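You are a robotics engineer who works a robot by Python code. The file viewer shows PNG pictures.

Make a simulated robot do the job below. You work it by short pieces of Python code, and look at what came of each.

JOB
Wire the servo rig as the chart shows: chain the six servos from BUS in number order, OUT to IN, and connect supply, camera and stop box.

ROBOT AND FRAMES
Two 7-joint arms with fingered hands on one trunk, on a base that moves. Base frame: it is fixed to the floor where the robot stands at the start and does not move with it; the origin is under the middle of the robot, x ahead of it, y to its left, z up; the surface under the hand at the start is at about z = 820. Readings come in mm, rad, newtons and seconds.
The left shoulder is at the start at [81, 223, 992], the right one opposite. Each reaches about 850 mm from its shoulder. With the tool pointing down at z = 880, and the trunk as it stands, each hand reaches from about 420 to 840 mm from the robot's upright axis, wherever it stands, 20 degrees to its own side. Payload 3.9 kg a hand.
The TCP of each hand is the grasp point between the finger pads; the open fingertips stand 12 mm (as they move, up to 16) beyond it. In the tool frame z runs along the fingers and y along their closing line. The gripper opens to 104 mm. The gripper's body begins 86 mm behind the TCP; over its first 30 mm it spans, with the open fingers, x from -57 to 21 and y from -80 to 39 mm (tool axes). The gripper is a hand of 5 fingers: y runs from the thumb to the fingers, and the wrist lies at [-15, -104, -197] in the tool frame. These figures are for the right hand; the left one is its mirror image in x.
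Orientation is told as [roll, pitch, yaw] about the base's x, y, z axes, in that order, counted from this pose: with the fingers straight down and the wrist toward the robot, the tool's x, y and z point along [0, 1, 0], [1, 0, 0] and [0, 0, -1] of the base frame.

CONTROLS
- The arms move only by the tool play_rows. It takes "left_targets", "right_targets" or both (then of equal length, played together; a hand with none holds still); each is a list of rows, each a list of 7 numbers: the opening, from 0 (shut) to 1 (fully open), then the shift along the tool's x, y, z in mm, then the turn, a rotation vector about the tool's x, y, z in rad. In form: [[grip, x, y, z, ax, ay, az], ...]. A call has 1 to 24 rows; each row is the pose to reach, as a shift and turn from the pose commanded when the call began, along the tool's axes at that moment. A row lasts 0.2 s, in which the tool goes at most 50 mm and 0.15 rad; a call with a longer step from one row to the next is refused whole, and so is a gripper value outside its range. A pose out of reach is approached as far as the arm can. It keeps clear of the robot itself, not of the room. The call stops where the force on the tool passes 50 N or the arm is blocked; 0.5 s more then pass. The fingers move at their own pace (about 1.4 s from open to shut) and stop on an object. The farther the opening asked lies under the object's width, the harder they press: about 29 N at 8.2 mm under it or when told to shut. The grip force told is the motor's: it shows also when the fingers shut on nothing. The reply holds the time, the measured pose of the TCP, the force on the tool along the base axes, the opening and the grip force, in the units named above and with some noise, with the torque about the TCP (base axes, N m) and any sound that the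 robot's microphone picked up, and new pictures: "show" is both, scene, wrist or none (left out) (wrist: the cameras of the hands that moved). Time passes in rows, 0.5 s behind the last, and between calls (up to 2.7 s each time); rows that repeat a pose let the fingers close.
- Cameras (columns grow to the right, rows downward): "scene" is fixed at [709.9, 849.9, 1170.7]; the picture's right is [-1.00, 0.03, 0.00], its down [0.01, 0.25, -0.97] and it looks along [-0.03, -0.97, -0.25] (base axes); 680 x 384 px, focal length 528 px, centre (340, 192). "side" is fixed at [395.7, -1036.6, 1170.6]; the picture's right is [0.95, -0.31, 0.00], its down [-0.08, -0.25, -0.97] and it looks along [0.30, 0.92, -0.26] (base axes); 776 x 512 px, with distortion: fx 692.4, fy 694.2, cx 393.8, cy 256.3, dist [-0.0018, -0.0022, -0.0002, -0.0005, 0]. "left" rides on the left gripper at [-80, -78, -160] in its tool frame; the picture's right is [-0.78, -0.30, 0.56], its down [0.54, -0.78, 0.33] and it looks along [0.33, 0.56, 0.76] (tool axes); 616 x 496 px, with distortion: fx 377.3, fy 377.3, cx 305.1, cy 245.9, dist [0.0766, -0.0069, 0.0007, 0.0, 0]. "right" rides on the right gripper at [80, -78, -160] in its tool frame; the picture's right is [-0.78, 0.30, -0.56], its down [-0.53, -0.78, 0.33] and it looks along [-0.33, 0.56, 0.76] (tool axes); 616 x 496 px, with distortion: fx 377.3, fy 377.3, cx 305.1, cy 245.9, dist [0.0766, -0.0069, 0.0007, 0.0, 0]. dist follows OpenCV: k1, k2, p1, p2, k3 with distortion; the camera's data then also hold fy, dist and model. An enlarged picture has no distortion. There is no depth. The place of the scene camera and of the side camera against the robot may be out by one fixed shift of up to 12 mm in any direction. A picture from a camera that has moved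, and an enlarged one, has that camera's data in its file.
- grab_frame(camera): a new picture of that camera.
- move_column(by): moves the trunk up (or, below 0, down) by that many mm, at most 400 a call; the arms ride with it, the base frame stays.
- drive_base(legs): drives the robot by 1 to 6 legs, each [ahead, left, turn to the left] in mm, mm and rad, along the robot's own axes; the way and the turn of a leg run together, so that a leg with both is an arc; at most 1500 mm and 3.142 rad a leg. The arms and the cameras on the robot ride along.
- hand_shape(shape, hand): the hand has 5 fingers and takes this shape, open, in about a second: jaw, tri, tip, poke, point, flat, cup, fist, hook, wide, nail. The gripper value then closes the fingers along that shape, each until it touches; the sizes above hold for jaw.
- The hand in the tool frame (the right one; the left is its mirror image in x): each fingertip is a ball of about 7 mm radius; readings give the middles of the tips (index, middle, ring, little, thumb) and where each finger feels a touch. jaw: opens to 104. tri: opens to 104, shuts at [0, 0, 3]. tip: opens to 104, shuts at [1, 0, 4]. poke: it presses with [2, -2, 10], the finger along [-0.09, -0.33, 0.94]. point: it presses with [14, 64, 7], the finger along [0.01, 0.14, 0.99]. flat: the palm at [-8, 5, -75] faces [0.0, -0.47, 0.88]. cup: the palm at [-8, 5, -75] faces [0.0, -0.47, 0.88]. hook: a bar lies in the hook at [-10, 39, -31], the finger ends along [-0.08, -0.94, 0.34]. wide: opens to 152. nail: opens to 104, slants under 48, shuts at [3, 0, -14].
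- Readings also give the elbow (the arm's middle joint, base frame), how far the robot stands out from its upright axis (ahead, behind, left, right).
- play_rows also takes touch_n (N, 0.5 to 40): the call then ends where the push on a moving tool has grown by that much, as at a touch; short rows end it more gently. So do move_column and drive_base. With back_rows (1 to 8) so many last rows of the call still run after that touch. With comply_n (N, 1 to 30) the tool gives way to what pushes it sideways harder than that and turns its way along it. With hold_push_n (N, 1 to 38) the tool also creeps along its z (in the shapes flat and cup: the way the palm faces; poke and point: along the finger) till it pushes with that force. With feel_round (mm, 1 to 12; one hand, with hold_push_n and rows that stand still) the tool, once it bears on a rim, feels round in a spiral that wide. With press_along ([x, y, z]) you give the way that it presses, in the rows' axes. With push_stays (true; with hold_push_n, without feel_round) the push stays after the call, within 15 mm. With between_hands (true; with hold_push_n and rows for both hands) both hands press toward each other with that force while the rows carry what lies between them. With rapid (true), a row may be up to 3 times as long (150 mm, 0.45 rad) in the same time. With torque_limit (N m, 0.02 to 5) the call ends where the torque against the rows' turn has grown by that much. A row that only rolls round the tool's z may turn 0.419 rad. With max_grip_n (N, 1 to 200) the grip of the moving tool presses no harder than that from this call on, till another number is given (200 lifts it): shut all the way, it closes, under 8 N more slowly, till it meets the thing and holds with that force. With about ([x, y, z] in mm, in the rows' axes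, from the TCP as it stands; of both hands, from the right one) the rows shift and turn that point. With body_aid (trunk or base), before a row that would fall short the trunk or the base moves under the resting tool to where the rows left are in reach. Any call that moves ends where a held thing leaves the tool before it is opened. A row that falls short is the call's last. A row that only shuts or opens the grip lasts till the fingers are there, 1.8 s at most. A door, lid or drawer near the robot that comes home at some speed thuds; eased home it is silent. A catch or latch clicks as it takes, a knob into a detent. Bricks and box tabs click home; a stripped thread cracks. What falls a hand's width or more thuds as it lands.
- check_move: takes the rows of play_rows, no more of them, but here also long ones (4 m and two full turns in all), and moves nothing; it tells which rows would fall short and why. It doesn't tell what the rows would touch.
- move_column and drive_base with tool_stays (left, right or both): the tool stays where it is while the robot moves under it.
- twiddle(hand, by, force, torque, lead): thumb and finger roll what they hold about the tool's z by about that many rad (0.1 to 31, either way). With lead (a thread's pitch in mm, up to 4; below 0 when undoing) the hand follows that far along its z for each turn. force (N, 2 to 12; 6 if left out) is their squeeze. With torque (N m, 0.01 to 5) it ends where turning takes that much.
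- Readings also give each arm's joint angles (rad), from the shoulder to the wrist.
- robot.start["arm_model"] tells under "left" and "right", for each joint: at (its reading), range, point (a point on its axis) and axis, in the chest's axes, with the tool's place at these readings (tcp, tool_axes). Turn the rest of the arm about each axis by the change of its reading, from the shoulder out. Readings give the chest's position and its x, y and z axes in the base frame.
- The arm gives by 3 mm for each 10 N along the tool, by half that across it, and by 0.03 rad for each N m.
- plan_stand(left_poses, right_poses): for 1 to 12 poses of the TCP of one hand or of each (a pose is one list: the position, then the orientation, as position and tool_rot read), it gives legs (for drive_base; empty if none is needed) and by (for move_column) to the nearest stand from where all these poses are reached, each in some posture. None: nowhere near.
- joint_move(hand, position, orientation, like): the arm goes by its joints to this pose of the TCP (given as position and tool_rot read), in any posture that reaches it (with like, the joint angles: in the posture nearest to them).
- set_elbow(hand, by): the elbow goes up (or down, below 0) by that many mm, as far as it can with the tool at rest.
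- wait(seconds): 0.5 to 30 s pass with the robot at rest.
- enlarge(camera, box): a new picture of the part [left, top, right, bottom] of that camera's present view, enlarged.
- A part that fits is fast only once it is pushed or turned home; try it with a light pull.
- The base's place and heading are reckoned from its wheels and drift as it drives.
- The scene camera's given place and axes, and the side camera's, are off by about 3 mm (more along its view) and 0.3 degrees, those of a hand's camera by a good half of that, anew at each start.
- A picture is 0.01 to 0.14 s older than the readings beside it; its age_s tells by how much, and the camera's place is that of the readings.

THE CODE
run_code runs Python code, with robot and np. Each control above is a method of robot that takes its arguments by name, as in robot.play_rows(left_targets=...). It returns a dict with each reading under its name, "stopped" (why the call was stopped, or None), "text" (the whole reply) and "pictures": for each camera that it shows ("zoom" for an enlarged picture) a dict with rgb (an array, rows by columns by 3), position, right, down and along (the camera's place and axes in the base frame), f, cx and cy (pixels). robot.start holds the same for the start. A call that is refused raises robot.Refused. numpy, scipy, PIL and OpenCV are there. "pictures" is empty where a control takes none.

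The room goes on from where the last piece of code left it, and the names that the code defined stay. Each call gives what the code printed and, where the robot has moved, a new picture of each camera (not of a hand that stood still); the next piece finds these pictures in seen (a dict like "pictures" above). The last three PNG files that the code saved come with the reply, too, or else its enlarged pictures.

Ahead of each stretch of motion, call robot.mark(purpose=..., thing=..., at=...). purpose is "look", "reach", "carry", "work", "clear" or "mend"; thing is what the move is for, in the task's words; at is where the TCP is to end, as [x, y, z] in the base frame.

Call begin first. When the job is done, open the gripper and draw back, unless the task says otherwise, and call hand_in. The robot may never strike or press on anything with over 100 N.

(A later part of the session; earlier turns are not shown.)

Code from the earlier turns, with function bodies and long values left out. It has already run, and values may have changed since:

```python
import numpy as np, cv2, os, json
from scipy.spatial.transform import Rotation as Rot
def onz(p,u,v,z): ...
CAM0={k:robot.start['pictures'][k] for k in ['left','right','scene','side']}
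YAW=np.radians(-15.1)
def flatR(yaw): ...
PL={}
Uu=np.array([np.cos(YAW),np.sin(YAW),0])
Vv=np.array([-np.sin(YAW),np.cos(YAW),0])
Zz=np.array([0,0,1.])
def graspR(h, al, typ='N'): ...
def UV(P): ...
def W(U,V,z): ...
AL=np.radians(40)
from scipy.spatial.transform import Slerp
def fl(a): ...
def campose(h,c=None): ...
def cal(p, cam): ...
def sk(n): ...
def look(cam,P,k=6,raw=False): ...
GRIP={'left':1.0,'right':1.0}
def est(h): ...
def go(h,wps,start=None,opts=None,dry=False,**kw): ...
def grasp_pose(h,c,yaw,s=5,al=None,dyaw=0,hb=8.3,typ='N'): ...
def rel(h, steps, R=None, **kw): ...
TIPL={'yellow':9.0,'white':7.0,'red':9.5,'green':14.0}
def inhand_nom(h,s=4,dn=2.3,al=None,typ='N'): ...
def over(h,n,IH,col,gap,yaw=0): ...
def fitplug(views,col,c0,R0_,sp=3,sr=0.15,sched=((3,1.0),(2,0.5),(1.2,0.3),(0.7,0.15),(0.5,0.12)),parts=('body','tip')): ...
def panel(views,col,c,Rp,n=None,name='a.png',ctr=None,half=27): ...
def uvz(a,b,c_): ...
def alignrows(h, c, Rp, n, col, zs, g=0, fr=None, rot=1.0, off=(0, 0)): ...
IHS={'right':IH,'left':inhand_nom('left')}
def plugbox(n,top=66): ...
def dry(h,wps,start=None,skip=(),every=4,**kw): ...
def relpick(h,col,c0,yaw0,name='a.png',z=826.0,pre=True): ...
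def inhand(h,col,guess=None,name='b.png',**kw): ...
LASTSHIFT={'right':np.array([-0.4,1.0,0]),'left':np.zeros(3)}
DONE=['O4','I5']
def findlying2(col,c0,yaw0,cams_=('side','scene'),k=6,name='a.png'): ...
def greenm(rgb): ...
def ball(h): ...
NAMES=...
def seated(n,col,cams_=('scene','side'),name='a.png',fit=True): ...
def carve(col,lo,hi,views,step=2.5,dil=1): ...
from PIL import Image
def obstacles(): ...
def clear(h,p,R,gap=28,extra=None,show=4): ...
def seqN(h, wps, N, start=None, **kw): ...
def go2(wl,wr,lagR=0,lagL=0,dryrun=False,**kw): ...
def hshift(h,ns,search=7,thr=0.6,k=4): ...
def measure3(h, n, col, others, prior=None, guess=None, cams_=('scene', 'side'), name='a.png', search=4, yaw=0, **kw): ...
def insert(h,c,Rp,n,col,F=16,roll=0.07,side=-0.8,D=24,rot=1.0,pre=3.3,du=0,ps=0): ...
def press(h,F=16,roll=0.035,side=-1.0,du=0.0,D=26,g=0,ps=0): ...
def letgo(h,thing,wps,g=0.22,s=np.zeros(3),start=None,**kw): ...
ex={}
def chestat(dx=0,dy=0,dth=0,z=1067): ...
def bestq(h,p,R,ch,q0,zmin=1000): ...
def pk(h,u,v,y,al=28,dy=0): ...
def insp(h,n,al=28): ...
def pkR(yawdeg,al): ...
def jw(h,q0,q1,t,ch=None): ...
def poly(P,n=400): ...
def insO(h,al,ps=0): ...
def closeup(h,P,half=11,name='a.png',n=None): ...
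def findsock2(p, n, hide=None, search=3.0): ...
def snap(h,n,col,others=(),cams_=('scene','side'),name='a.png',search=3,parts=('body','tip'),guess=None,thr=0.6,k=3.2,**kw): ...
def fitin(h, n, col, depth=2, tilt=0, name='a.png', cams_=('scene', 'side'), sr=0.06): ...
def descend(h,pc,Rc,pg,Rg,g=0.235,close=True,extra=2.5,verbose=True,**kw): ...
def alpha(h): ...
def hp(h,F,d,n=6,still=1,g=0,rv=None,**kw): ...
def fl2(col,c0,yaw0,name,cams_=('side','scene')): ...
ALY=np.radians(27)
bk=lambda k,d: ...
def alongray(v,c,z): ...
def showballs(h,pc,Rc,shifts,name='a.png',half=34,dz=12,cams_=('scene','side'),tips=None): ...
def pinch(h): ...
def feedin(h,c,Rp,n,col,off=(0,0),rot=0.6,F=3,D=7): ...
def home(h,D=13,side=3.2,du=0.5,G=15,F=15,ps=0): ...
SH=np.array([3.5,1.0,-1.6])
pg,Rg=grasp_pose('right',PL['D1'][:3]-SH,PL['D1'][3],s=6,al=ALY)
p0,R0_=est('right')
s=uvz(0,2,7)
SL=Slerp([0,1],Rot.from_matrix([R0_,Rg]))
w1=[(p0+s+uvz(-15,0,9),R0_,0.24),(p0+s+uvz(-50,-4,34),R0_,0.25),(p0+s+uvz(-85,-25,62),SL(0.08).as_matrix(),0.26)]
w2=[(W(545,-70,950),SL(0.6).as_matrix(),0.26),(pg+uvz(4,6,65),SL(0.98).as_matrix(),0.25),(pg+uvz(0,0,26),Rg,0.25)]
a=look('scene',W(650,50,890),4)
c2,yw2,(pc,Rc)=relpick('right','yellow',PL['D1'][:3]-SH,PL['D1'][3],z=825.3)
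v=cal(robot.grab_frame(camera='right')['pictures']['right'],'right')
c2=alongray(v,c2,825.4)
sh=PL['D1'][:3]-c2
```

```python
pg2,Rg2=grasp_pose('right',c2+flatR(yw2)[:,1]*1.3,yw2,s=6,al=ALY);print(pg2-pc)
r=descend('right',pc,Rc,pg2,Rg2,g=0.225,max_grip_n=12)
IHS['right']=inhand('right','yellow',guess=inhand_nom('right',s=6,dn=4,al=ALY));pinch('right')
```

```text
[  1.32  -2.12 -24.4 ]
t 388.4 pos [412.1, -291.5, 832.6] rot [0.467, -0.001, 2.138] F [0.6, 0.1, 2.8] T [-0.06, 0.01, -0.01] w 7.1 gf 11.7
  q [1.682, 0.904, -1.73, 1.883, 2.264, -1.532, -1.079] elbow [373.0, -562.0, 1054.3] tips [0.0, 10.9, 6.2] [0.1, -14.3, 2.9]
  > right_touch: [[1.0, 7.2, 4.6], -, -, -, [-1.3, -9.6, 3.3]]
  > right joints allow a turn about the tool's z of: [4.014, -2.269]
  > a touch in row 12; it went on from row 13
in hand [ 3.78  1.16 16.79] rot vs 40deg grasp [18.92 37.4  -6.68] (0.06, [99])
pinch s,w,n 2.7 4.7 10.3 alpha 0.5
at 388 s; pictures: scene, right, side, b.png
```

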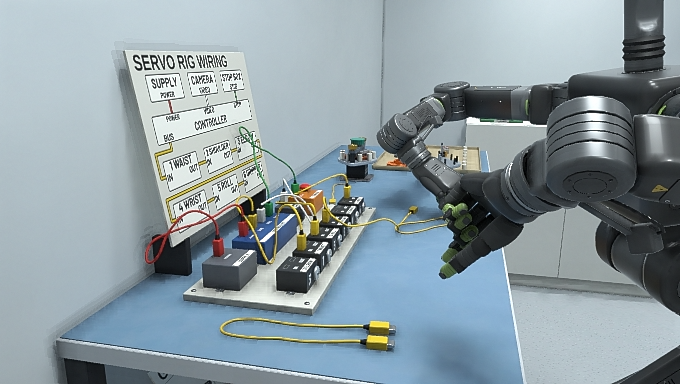

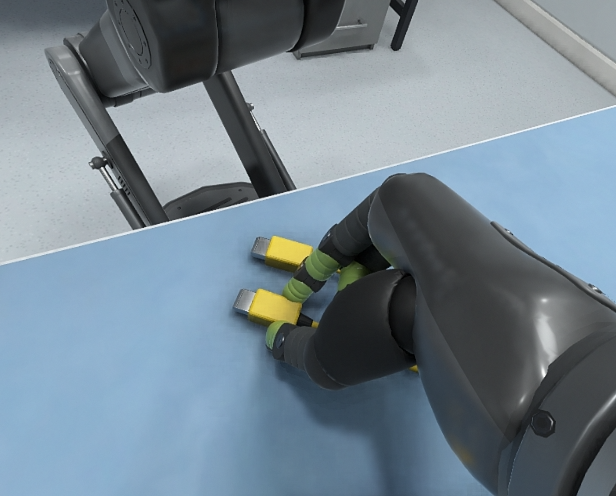

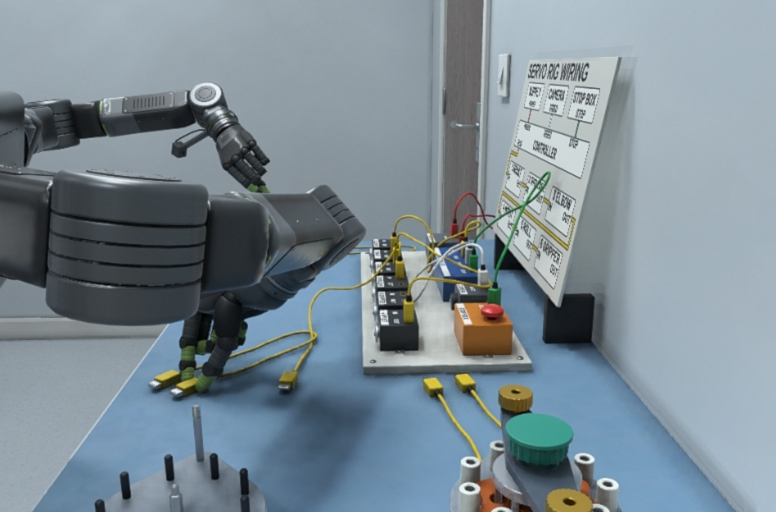

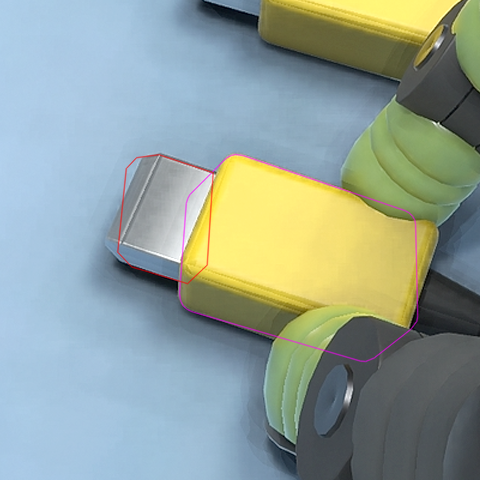

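```python
def inh(h,s=6,al=None,name='b.png',col='yellow'):
    best_=None
    for dn in(2.5,4.5):
        for ss in(s-1.5,s+1):
            g0=inhand_nom(h,s=ss,dn=dn,al=al or ALY);p,R=campose(h);raw=look(h,p+R@g0[0],4,raw=True) if best_ is None else raw;v=cal(raw,h)
            c,Rp,e,E=fitplug([v],col,p+R@g0[0],R@g0[1],sp=1.5,sr=0.08,sched=((3,1.0),(2,0.5),(1.2,0.3),(0.7,0.15),(0.5,0.12)))
            sc=e[1][0]-300*e[0]
            if best_ is None or sc>best_[0]: best_=(sc,c,Rp,e,v,p,R)
    _,c,Rp,e,v,p,R=best_;panel([v],col,c,Rp,None,name);IHS[h]=(R.T@(c-p),R.T@Rp);print('in hand',IHS[h][0],np.degrees(Rot.from_matrix(IHS[h][1]@graspR(h,AL)).as_rotvec()),e);pinch(h)
inh('right')
def hoverpose(n,s=6.5,gap=12,al=None,h='right',yaw=0):
    # nominal plug in the hand, with the usual roll of the right pinch
    ih=inhand_nom(h,s=s,dn=4.8,al=al or ALY);ih=(ih[0],Rot.from_rotvec(np.radians([1.7,0,-3.8])).as_matrix()@ih[1])
    p,R=over(h,n,ih,'yellow',gap,yaw=yaw);return p-LASTSHIFT[h],R
pi_,Ri=hoverpose('I6',s=7)
pR,RR=est('right');SL=Slerp([0,1],Rot.from_matrix([RR,Ri]))
wr=[(pR+uvz(3,2,30),RR,0),(W(545,-145,910),SL(0.35).as_matrix(),0),(W(640,-50,935),SL(0.88).as_matrix(),0),(pi_+uvz(-20,-8,26),Ri,0),(pi_+uvz(0,0,8),Ri,0),(pi_,Ri,0)]
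seq=dry('right',wr,v=30,w=0.125,every=3)
```

```text
in hand [ 4.4  -0.74 12.65] [ 3.02 12.91  0.87] (0.04, [109])
pinch s,w,n 6.3 -0.4 4.7 alpha 27.1
19 rows; every row is in reach
0 [ 413. -290.  842.] [ 1.69  0.9  -1.72  1.87  2.28 -1.55 -1.08] m 0.46 el [ 371. -559. 1060.] err 0.0 0.0
3 [ 446. -286.  883.] [ 1.8   0.98 -1.65  1.94  2.22 -1.46 -1.02] m 0.55 el [ 351. -576. 1084.] err 0.0 0.0
6 [ 490. -277.  907.] [ 1.87  1.07 -1.59  2.06  2.04 -1.25 -0.94] m 0.46 el [ 325. -593. 1094.] err 0.0 0.0
9 [ 536. -255.  920.] [ 1.89  1.1  -1.6   2.19  1.69 -0.98 -0.72] m 0.32 el [ 316. -598. 1097.] err 0.0 0.0
12 [ 582. -228.  930.] [ 1.84  1.05 -1.63  2.3   1.06 -0.83 -0.27] m 0.21 el [ 331. -589. 1089.] err 0.0 0.0
15 [ 646. -189.  936.] [ 1.65  0.86 -1.59  2.23  0.4  -0.93  0.11] m 0.29 el [ 382. -549. 1053.] err 0.0 0.0
18 [ 689. -174.  910.] [ 1.55  0.75 -1.59  2.07  0.2  -0.88  0.16] m 0.44 el [ 402. -524. 1027.] err 0.0 0.0
clear [('table', 31.0, 0, [-28, 24, -32]), ('servo6', 33.2, 18, [1, -14, 5]), ('servo2', 41.1, 18, [1, 14, 6]), ('plugI2', 45.9, 18, [2, 23, -15]), ('servo4', 52.4, 18, [0, -30, -24]), ('plugO4', 60.7, 18, [0, -39, -40])]
at 388 s; pictures: scene, side, b.png
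```

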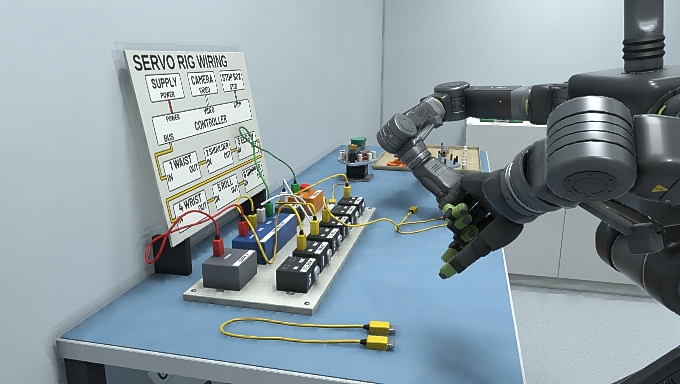

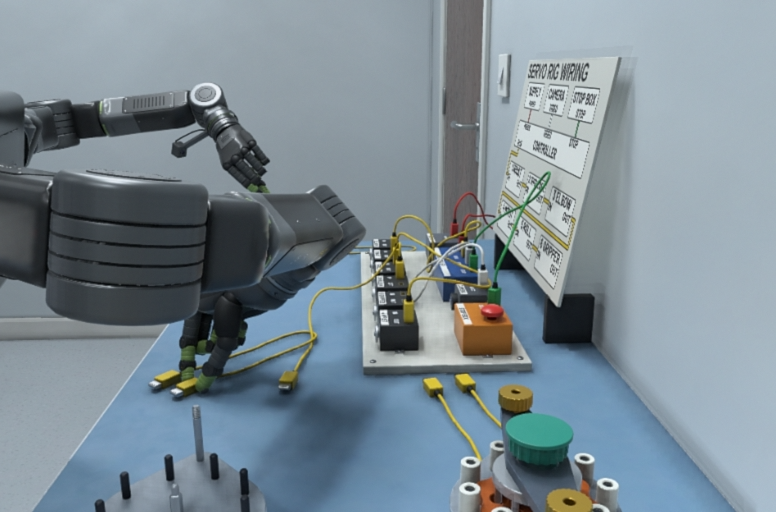

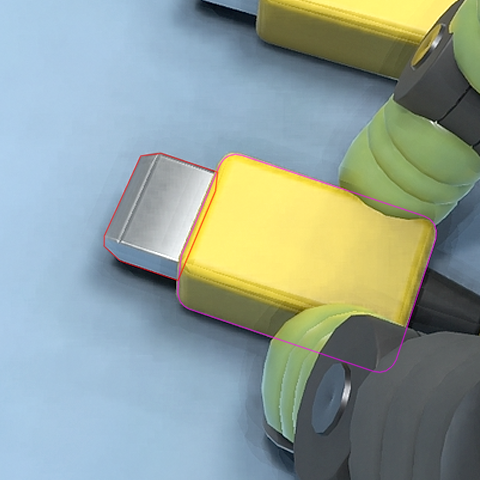

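```python
robot.mark(purpose='carry',thing='yellow plug to servo 6 IN',at=fl(pi_-[0,0,21]))
r=go('right',wr,v=30,w=0.125)
inh('right',s=6.5)
c,Rp,ih,va=snap('right','I6','yellow',['O6','O2'])
```

```text
t 392.7 pos [690.8, -174.1, 907.4] rot [-1.099, -0.07, 1.301] F [-0.3, 0.5, -0.3] T [-0.01, -0.01, -0.06] w 6.3 gf 12.1
  q [1.527, 0.749, -1.567, 2.068, 0.202, -0.899, 0.143] elbow [401.8, -526.4, 1021.3] tips [0.0, 10.9, 6.2] [0.1, -14.3, 2.9]
  > right_touch: [[0.2, 6.7, 4.9], -, -, -, [0.6, -8.7, 2.3]]
  > right joints allow a turn about the tool's z of: [3.142, -4.014]
in hand [ 4.01 -0.68 13.71] [ 0.86 13.33  0.03] (0.03, [112])
pinch s,w,n 6.4 -0.6 5.9 alpha 26.7
anchor {'I6': (0.81, [-0.3, 0.9, 0.7]), 'O6': (0.88, [-0.3, 1.0, 0.7])} shift [ 0.27  2.89 -1.38] fit (0.03, [116, 78, 93])
tip - socket (u,v,z) [ 2.41  0.33 10.15] tilt about (u,v,z) deg [ 3.75  0.11 -0.2 ]
in hand [ 4.25 -0.34 13.98] [-0.13 13.09 -0.31] pinch s,n 6.8 5.9
at 394 s; pictures: scene, right, side, b.png, a.png
```

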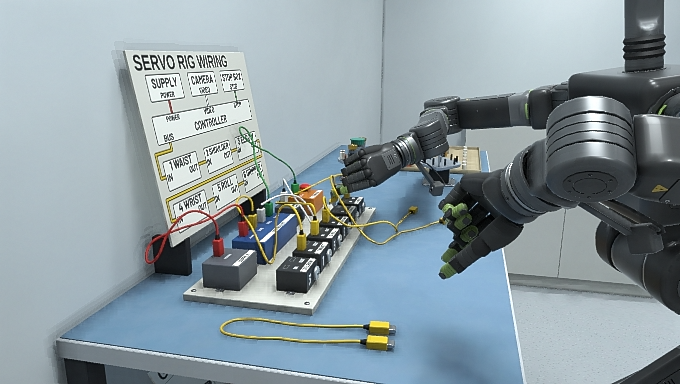

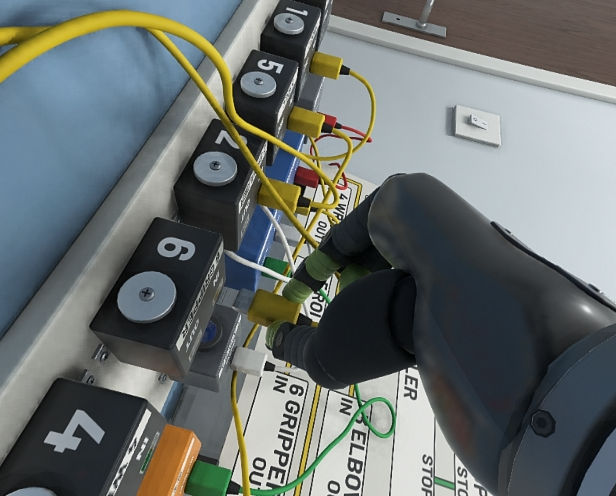

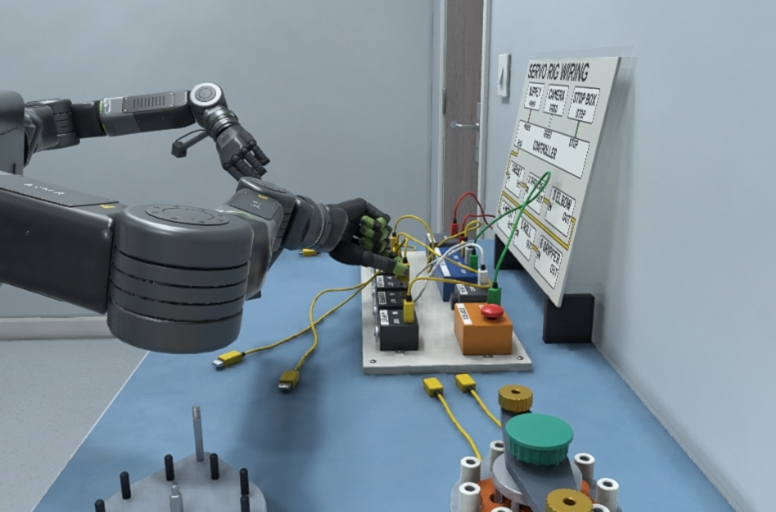

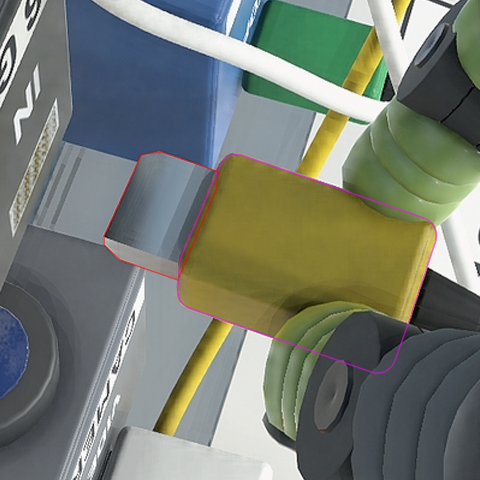

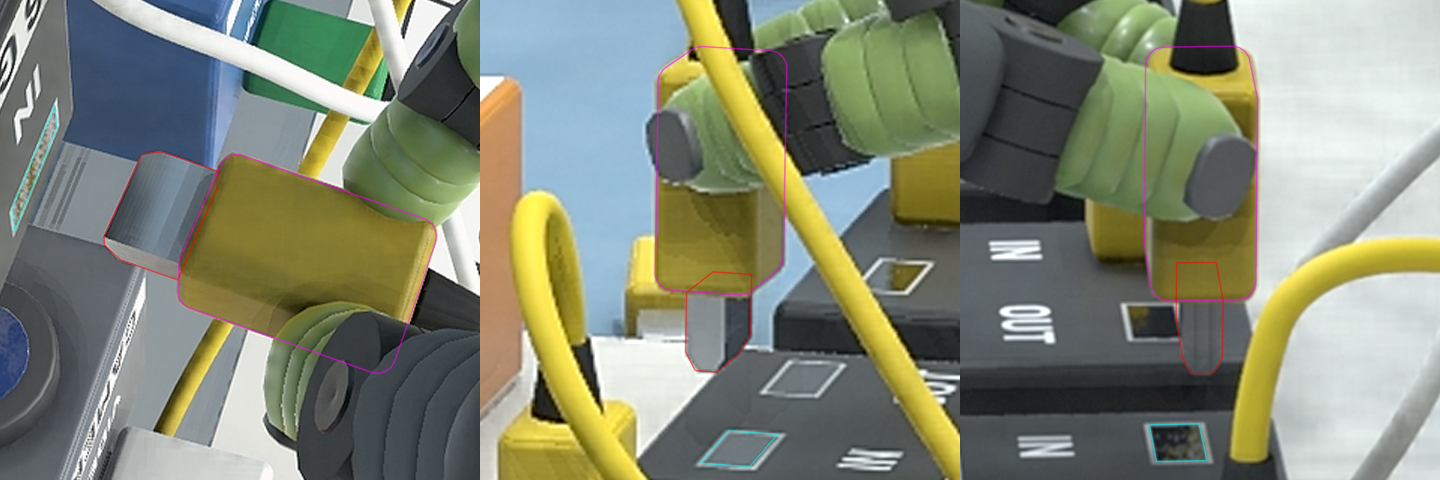

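```python
r=rel('right',alignrows('right',c,Rp,'I6','yellow',[8,5,2.4],fr=[0.55,0.95],rot=0.8))
c,Rp,ih,va=snap('right','I6','yellow',['O6','O2'])
```

```text
t 395.4 pos [687.7, -172.6, 900.9] rot [-1.104, -0.02, 1.302] F [-0.1, 0.9, -0.3] T [-0.01, 0.01, -0.02] w 6.3 gf 11.9
  q [1.538, 0.731, -1.588, 2.066, 0.222, -0.929, 0.108] elbow [409.0, -518.7, 1024.2] tips [0.0, 10.9, 6.2] [0.1, -14.3, 2.9]
  > right_touch: [[1.2, 7.6, 5.2], -, -, -, [0.2, -9.0, 2.9]]
  > right joints allow a turn about the tool's z of: [3.316, -4.014]
anchor {'I6': (0.66, [-0.0, 0.1, -0.8]), 'O6': (0.85, [-0.1, 0.2, -0.9])} shift [ 0.37  2.51 -2.58] fit (0.03, [120, 74, 116])
tip - socket (u,v,z) [-0.1  -0.57  2.57] tilt about (u,v,z) deg [ 0.72 -0.   -0.81]
in hand [ 4.18 -0.26 14.08] [ 0.38 13.28 -0.08] pinch s,n 6.7 6.1
at 396 s; pictures: scene, right, side, a.png
```

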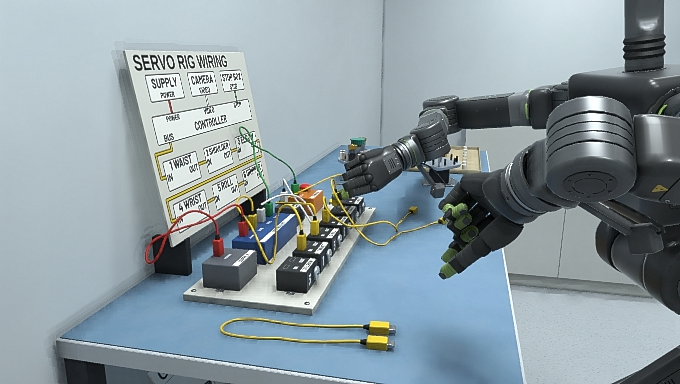

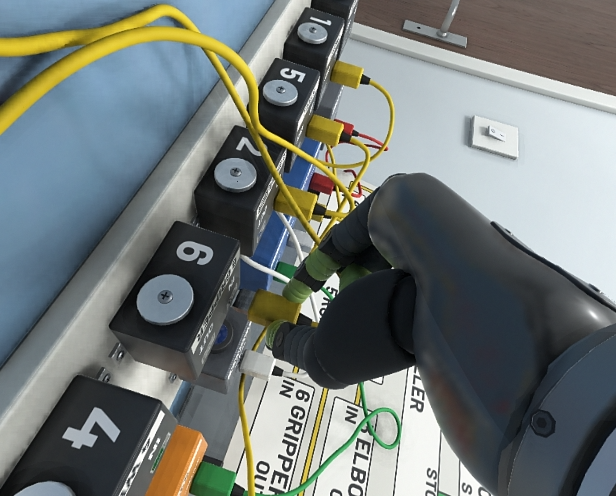

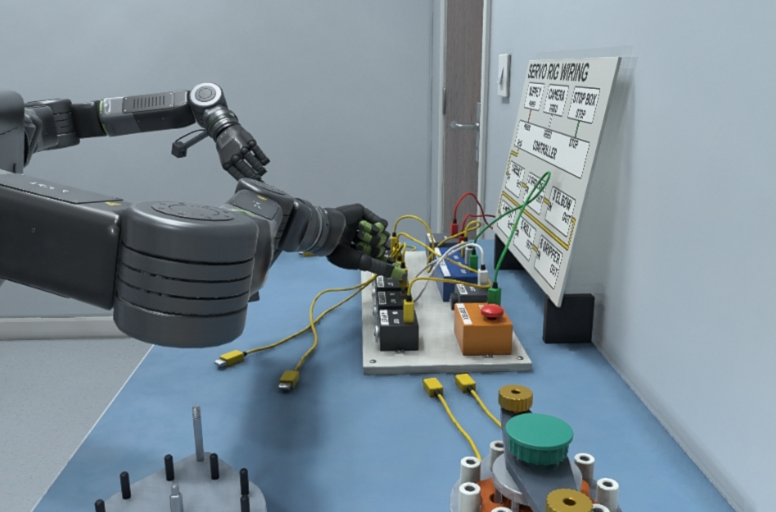

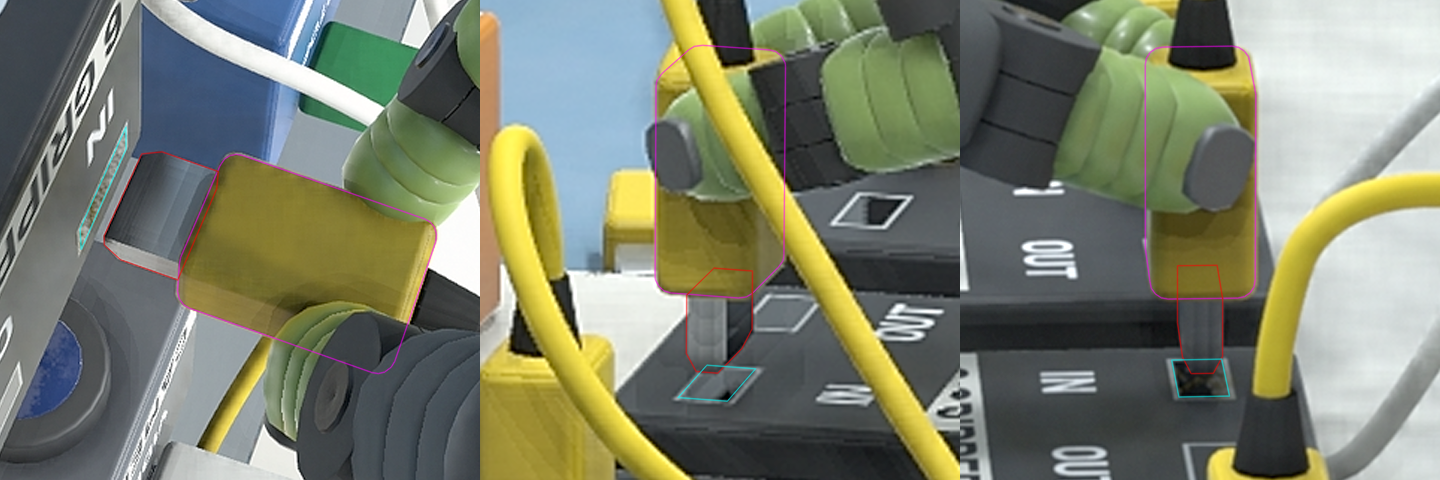

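```python
def feedin(h,c,Rp,n,col,off=(0,0),rot=0.6,F=3,D=7):
    z0=(c+Rp[:,0]*(13+TIPL[col]))[2]-sk(n)[2]
    zs=[z0-0.5,(z0-0.5)*0.6,max(0.3,(z0-0.5)*0.25)]+list(np.arange(-0.6,-D-0.1,-1.3))
    robot.mark(purpose='work',thing='push the %s plug into %s'%(col,NAMES[n]),at=fl(est(h)[0]-[0,0,z0+TIPL[col]]))
    p0=est(h)[0];r=rel(h,alignrows(h,c,Rp,n,col,zs,fr=[0.75],off=off,rot=rot),touch_n=F);d=est(h)[0]-p0
    print('moved uvz',np.round([d@Uu,d@Vv,d[2]],1),'depth about',round(-d[2]-z0,1));return -d[2]-z0
dep=feedin('right',c,Rp,'I6','yellow',off=(0.3,-0.2),rot=0)
closeup('right',sk('I6')+Zz*8,18,'a.png','I6')
if dep>1.7:
    r=home('right',D=16,side=2.8)
    closeup('right',sk('I6')+Zz*13,22,'b.png','I6')
```

```text
STOPPED: stopped in row 8 (right hand): the force on the tool changed by as much as was asked; the commanded pose now lies on the row's line, as far along as the tool got
t 398.0 pos [686.7, -173.1, 894.0] rot [-1.106, -0.02, 1.302] F [-0.6, 0.2, 2.4] T [-0.02, -0.02, 0.01] w 6.1 gf 11.5
  q [1.522, 0.728, -1.588, 2.065, 0.202, -0.929, 0.113] elbow [406.6, -519.0, 1017.6] tips [0.0, 10.9, 6.2] [0.1, -14.3, 2.9]
  > right_touch: [[1.0, 6.9, 5.5], -, -, -, [-0.3, -9.8, 2.3]]
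  > right joints allow a turn about the tool's z of: [3.142, -4.014]
  > stopped in row 8 (right hand): the force on the tool changed by as much as was asked; the commanded pose now lies on the row's line, as far along as the tool got
moved uvz [-1.1 -0.1 -6.6] depth about 4.0
t 400.7 pos [686.7, -173.6, 886.0] rot [-1.112, -0.024, 1.307] F [-0.2, 2.4, 12.6] T [0.02, -0.04, 0.0] w 4.9 gf 14.8
  q [1.489, 0.735, -1.587, 2.054, 0.159, -0.906, 0.122] elbow [404.4, -524.3, 1007.8] tips [-0.3, 12.3, 5.0] [-1.1, -11.9, 3.5]
  > right_touch: [[0.6, 7.6, 5.5], -, -, -, [-0.8, -7.8, 2.9]]
  > right joints allow a turn about the tool's z of: [3.142, -4.014]
  > heard: snap
moved uvz [ 0.1 -0.5 -8. ]
at 401 s; pictures: scene, right, side, a.png, b.png
```

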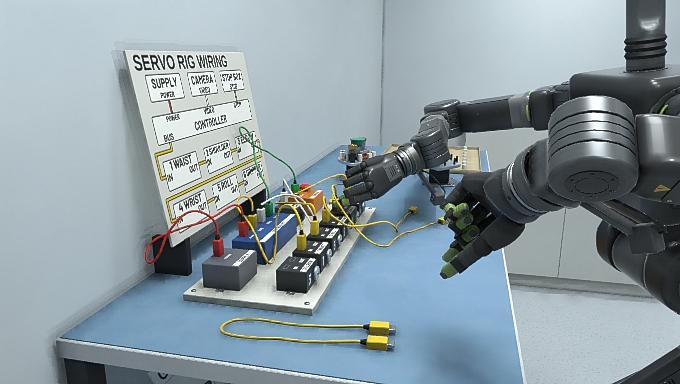

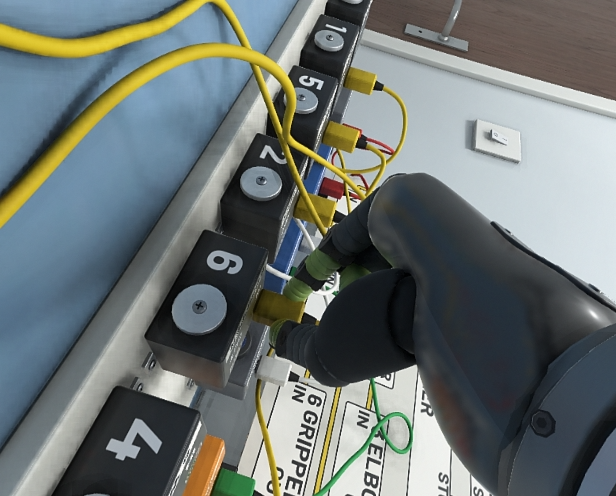

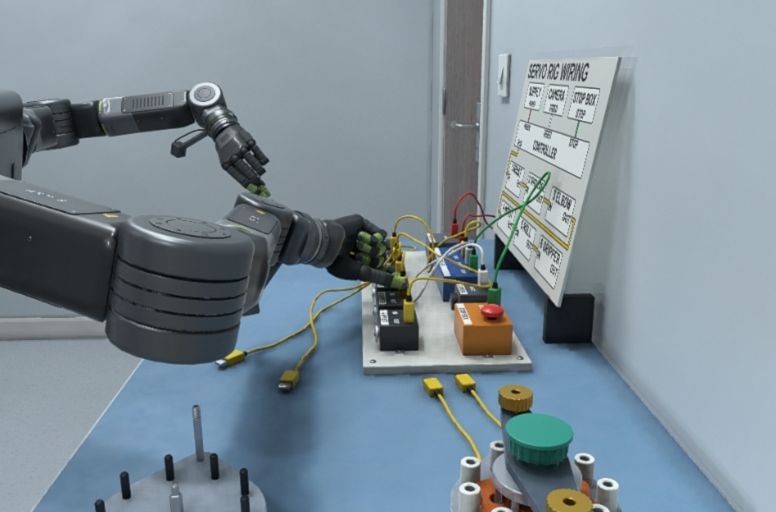

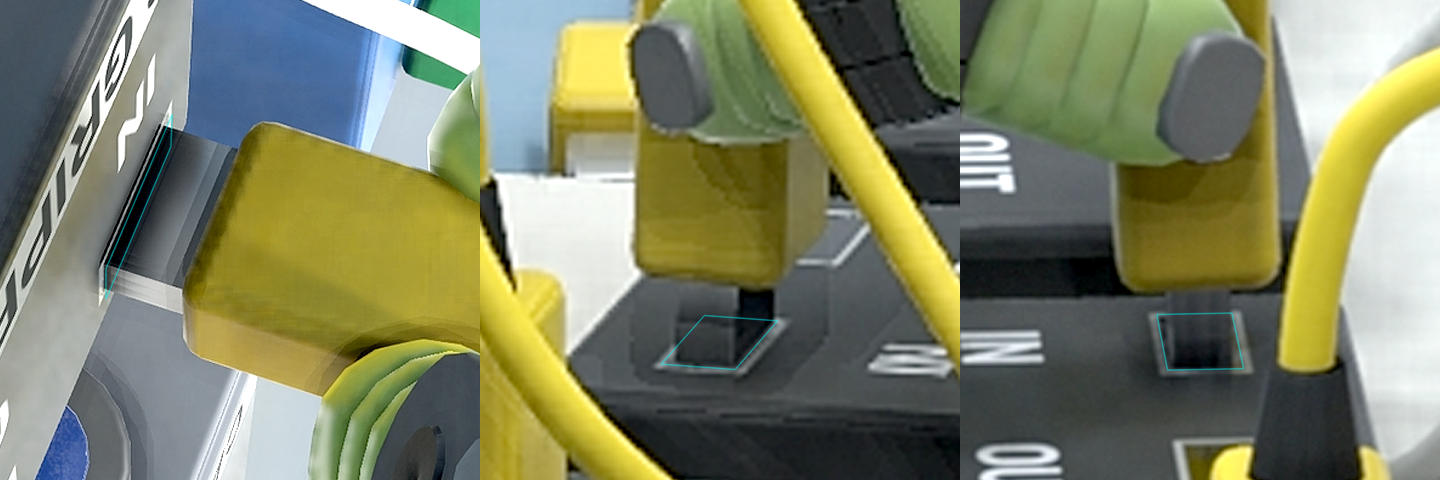

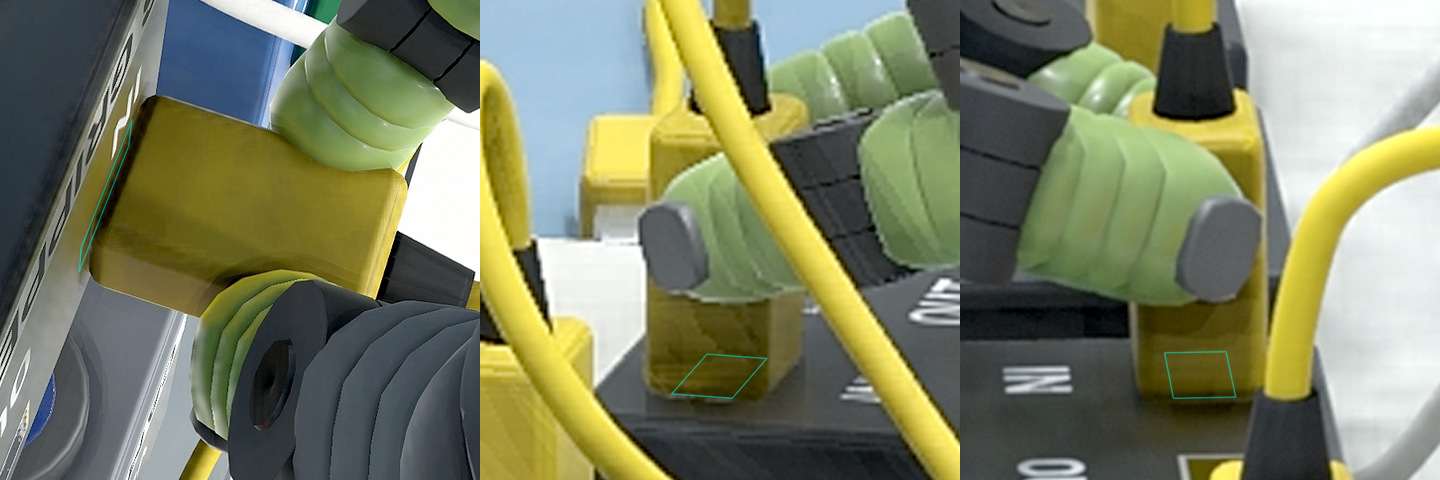

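```python
a=look('side',W(610,0,840),4.5);Image.fromarray(a['rgb']).save('a.png')
a=look('scene',W(620,20,845),5);Image.fromarray(a['rgb']).save('b.png')
PL['C1']=findlying2('yellow',PL['C1'][:3],PL['C1'][3],name='x.png')
q=CAM0['side'];P=onz(cal(q,'side'),232,358,823.8);print(UV(P))
PL['D2']=findlying2('yellow',P,YAW+np.radians(-135),cams_=('side',),name='c.png')
```

```text
plug [ 515.23 -310.61  823.85] UV [ 578.4 -165.7  823.8] yaw -116.2 rel rig -101.1 (0.12, [131, 75])
[ 502.8 -100.4  823.8]
plug [ 466.2  -171.22  798.06] UV [494.7 -43.9 798.1] yaw -127.7 rel rig -112.6 (0.19, [102])
at 401 s; pictures: b.png, x.png, c.png
```

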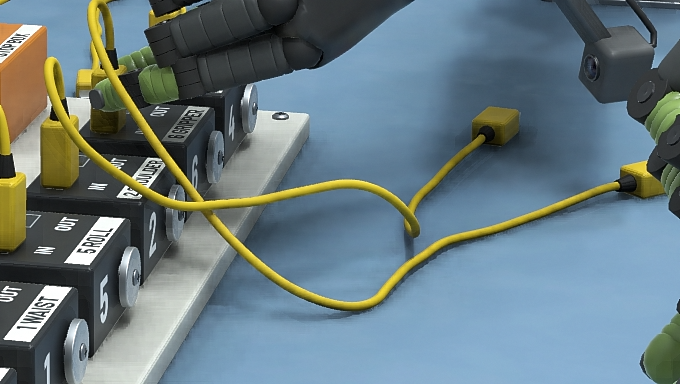

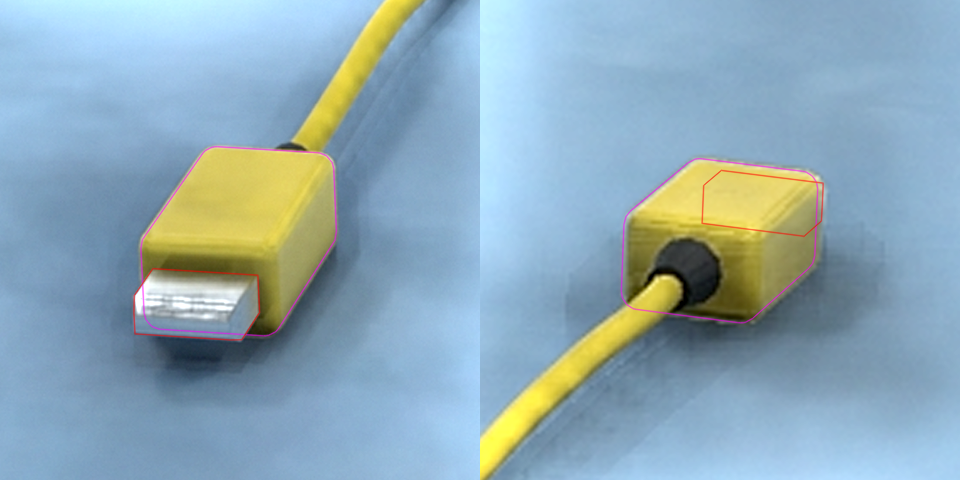

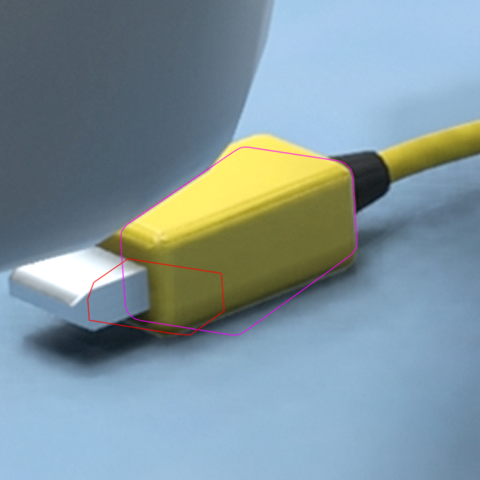

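```python
def backoff(h,n,thing,Rnext,s=None,side=-25,g=0.23,far=(-85,62),fr=0.08,dryrun=False):
    p0,R0_=est(h);sg=1 if h=='right' else -1;s=uvz(0,2*sg,7) if s is None else s;SL=Slerp([0,1],Rot.from_matrix([R0_,Rnext]))
    w1=[(p0+s+uvz(-15,0,9),R0_,g+0.01),(p0+s+uvz(-50,side*0.15,34),R0_,g+0.02),(p0+s+uvz(far[0],side,far[1]),SL(fr).as_matrix(),0.26)]
    GRIP[h]=g
    if dryrun: return dry(h,w1,start=(p0+s,R0_),v=26,w=0.13)
    r=letgo(h,thing,w1,g=g,s=s,start=(p0,R0_),v=26,w=0.13);DONE.append(n);ex.update(plugbox(n));return r
pg,Rg=grasp_pose('right',W(503,-100,823.8)-SH,YAW+np.radians(-130),s=7,al=ALY)
r=backoff('right','I6','yellow plug in servo 6 IN',Rg,s=uvz(0,2,8),side=-15,far=(-85,68))
seated('I6','yellow')
PL['D2']=fl2('yellow',W(503,-100,823.8),YAW+np.radians(-130),'b.png')
a=look('scene',W(620,20,845),4);Image.fromarray(a['rgb']).save('c.png')
```

```text
t 403.0 pos [602.6, -165.4, 957.6] rot [-0.981, 0.033, 1.357] F [-0.3, 0.0, -0.5] T [0.03, 0.01, -0.01] w 23.7 gf 0.0
  q [1.707, 0.784, -1.51, 2.325, 0.6, -1.119, 0.04] elbow [398.4, -534.0, 1068.4] tips [0.7, 19.9, 3.6] [-0.4, -20.3, 3.5]
  > right joints allow a turn about the tool's z of: [2.793, -4.014]
I6 gap under body -0.20 offset [-0.35 -0.42] (0.06, [72, 104])
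plug [ 459.65 -229.59  824.02] UV [ 503.6 -101.9  824. ] rel rig -131.9 (0.09, [154, 49])
at 403 s; pictures: scene, right, side, a.png, b.png, c.png
```

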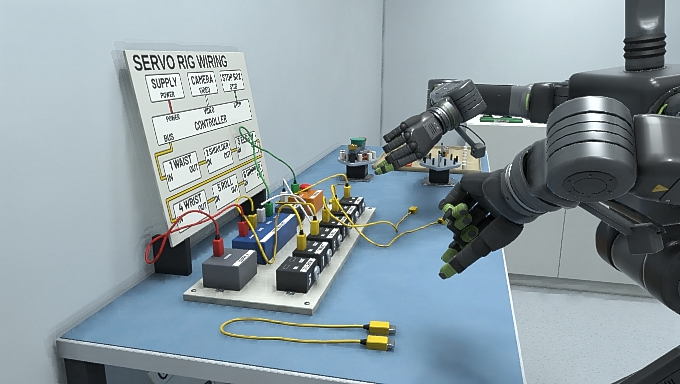

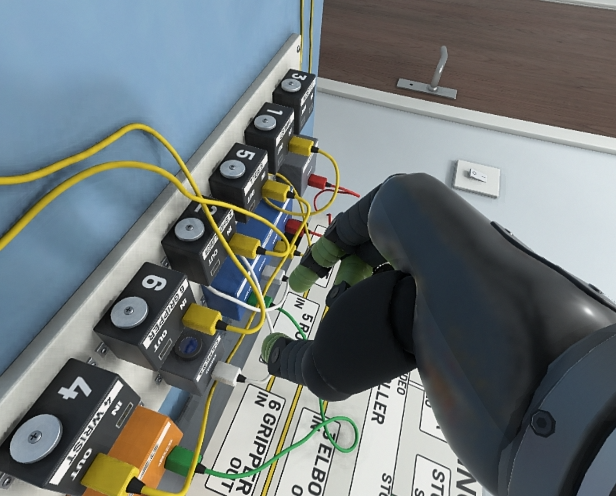

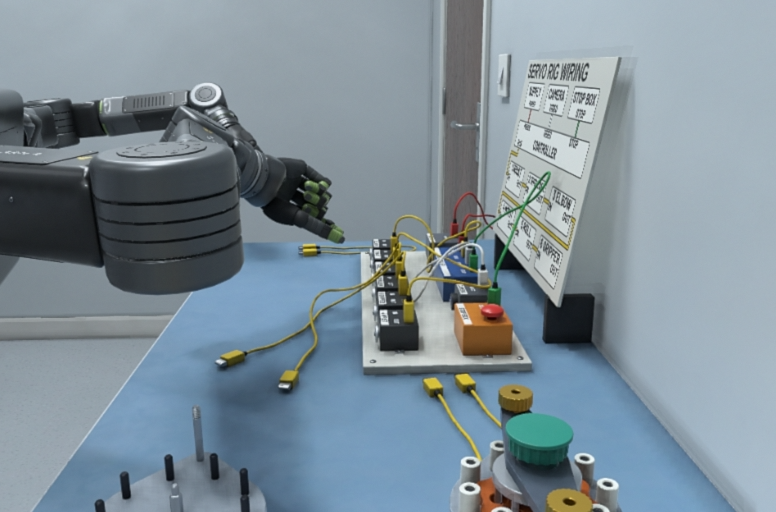

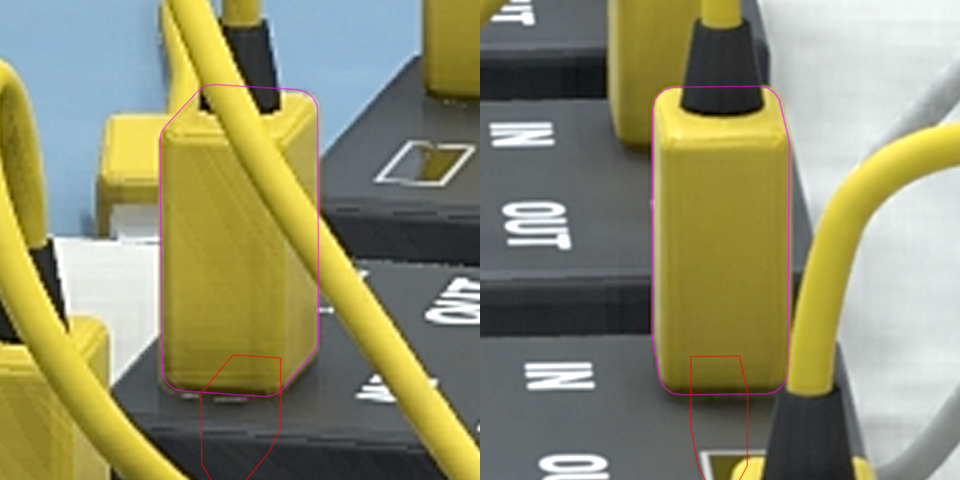

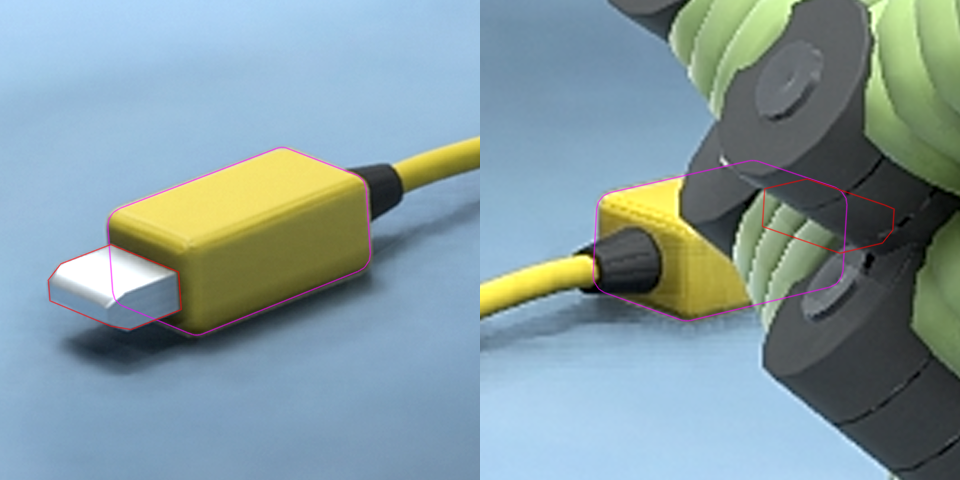

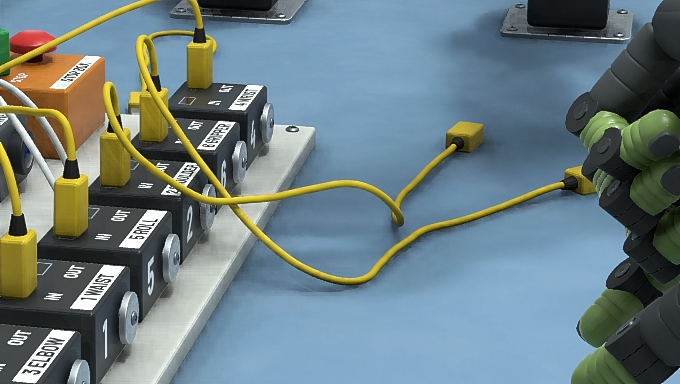

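```python
def reach(h,k,s=7,al=None,via=None,thing='',dryrun=False,v=36,w=0.135,sh=None,g=0.25):
    sh=SH if sh is None else sh
    pg,Rg=grasp_pose(h,PL[k][:3]-sh,PL[k][3],s=s,al=al or ALY);p0,R0_=est(h);SL=Slerp([0,1],Rot.from_matrix([R0_,Rg]))
    w2=[(p,SL(f).as_matrix(),0.26) for p,f in (via or [])]+[(pg+uvz(0,0,62),SL(0.97).as_matrix(),g),(pg+uvz(0,0,26),Rg,g)]
    if dryrun: dry(h,w2+[(pg,Rg,g)],v=v,w=w,every=3);return
    robot.mark(purpose='reach',thing=thing,at=fl(pg));return go(h,w2,v=v,w=w)
def see(h,k,sh=None,z=825.4,cams_=('side',)):
    sh=SH if sh is None else sh
    c2,yw2,(pc,Rc)=relpick(h,'yellow',PL[k][:3]-sh,PL[k][3],z=z)
    v=cal(robot.grab_frame(camera=h)['pictures'][h],h);c2=alongray(v,c2,z);s_=PL[k][:3]-c2;print('shift',s_,'yaw diff',np.degrees(yw2-PL[k][3]))
    showballs(h,pc,Rc,[(0,0,0),s_],half=40,name='b.png',cams_=cams_);return c2,yw2,pc,Rc
reach('right','D2',via=[(W(565,-55,945),0.6)],dryrun=True)
```

```text
16 rows; every row is in reach
0 [ 600. -168.  957.] [ 1.72  0.8  -1.51  2.31  0.67 -1.09  0.01] m 0.2 el [ 396. -535. 1074.] err 0.0 0.0
3 [ 575. -180.  953.] [ 1.85  0.85 -1.51  2.2   1.27 -1.01 -0.32] m 0.32 el [ 382. -547. 1104.] err 0.0 0.0
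6 [ 546. -193.  947.] [ 1.87  0.82 -1.49  2.    1.8  -1.16 -0.67] m 0.52 el [ 387. -540. 1111.] err 0.0 0.0
9 [ 511. -208.  930.] [ 1.82  0.75 -1.5   1.82  2.11 -1.39 -0.85] m 0.61 el [ 403. -525. 1099.] err 0.0 0.0
12 [ 469. -223.  897.] [ 1.72  0.68 -1.55  1.69  2.29 -1.6  -0.95] m 0.41 el [ 419. -507. 1072.] err 0.0 0.0
15 [ 465. -225.  832.] [ 1.6   0.64 -1.62  1.62  2.24 -1.58 -1.04] m 0.42 el [ 425. -495. 1038.] err 0.0 0.0
clear [('table', 21.6, 15, [-28, 24, -32]), ('plugO4', 66.7, 15, [-15, -104, -197]), ('servo4', 74.3, 15, [-38, -68, -126]), ('servo6', 84.5, 15, [-29, -52, -115]), ('plate', 86.4, 15, [-29, -52, -115]), ('plugI6', 94.0, 0, [1, 20, 6])]
at 403 s; pictures: scene, side
```

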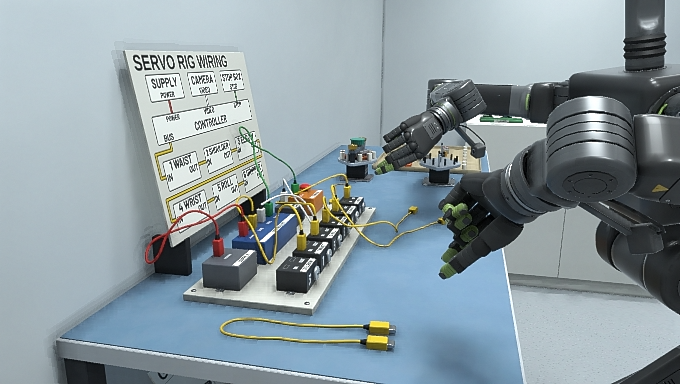

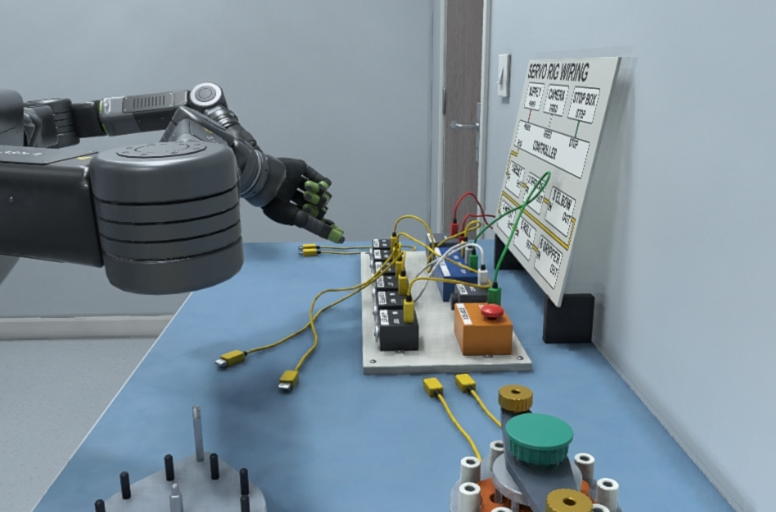

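```python
r=reach('right','D2',via=[(W(565,-55,945),0.6)],thing='yellow plug for 5 OUT')
c2,yw2,pc,Rc=see('right','D2')
```

```text
t 406.4 pos [466.5, -226.1, 858.1] rot [0.474, 0.001, 2.147] F [-0.7, -0.4, -0.4] T [-0.03, 0.0, 0.02] w 23.7 gf 0.1
  q [1.621, 0.649, -1.567, 1.641, 2.265, -1.625, -0.991] elbow [424.9, -501.3, 1044.3] tips [0.7, 19.9, 3.6] [-0.4, -20.3, 3.5]
  > right joints allow a turn about the tool's z of: [4.189, -1.92]
plug [ 454.   -229.74  823.52] [ 498.2 -103.5  823.5] yaw -147.9 (0.06, [141])
shift [ 5.16  0.68 -1.38] yaw diff -0.8193447937582856
at 406 s; pictures: scene, right, side, a.png, b.png
```

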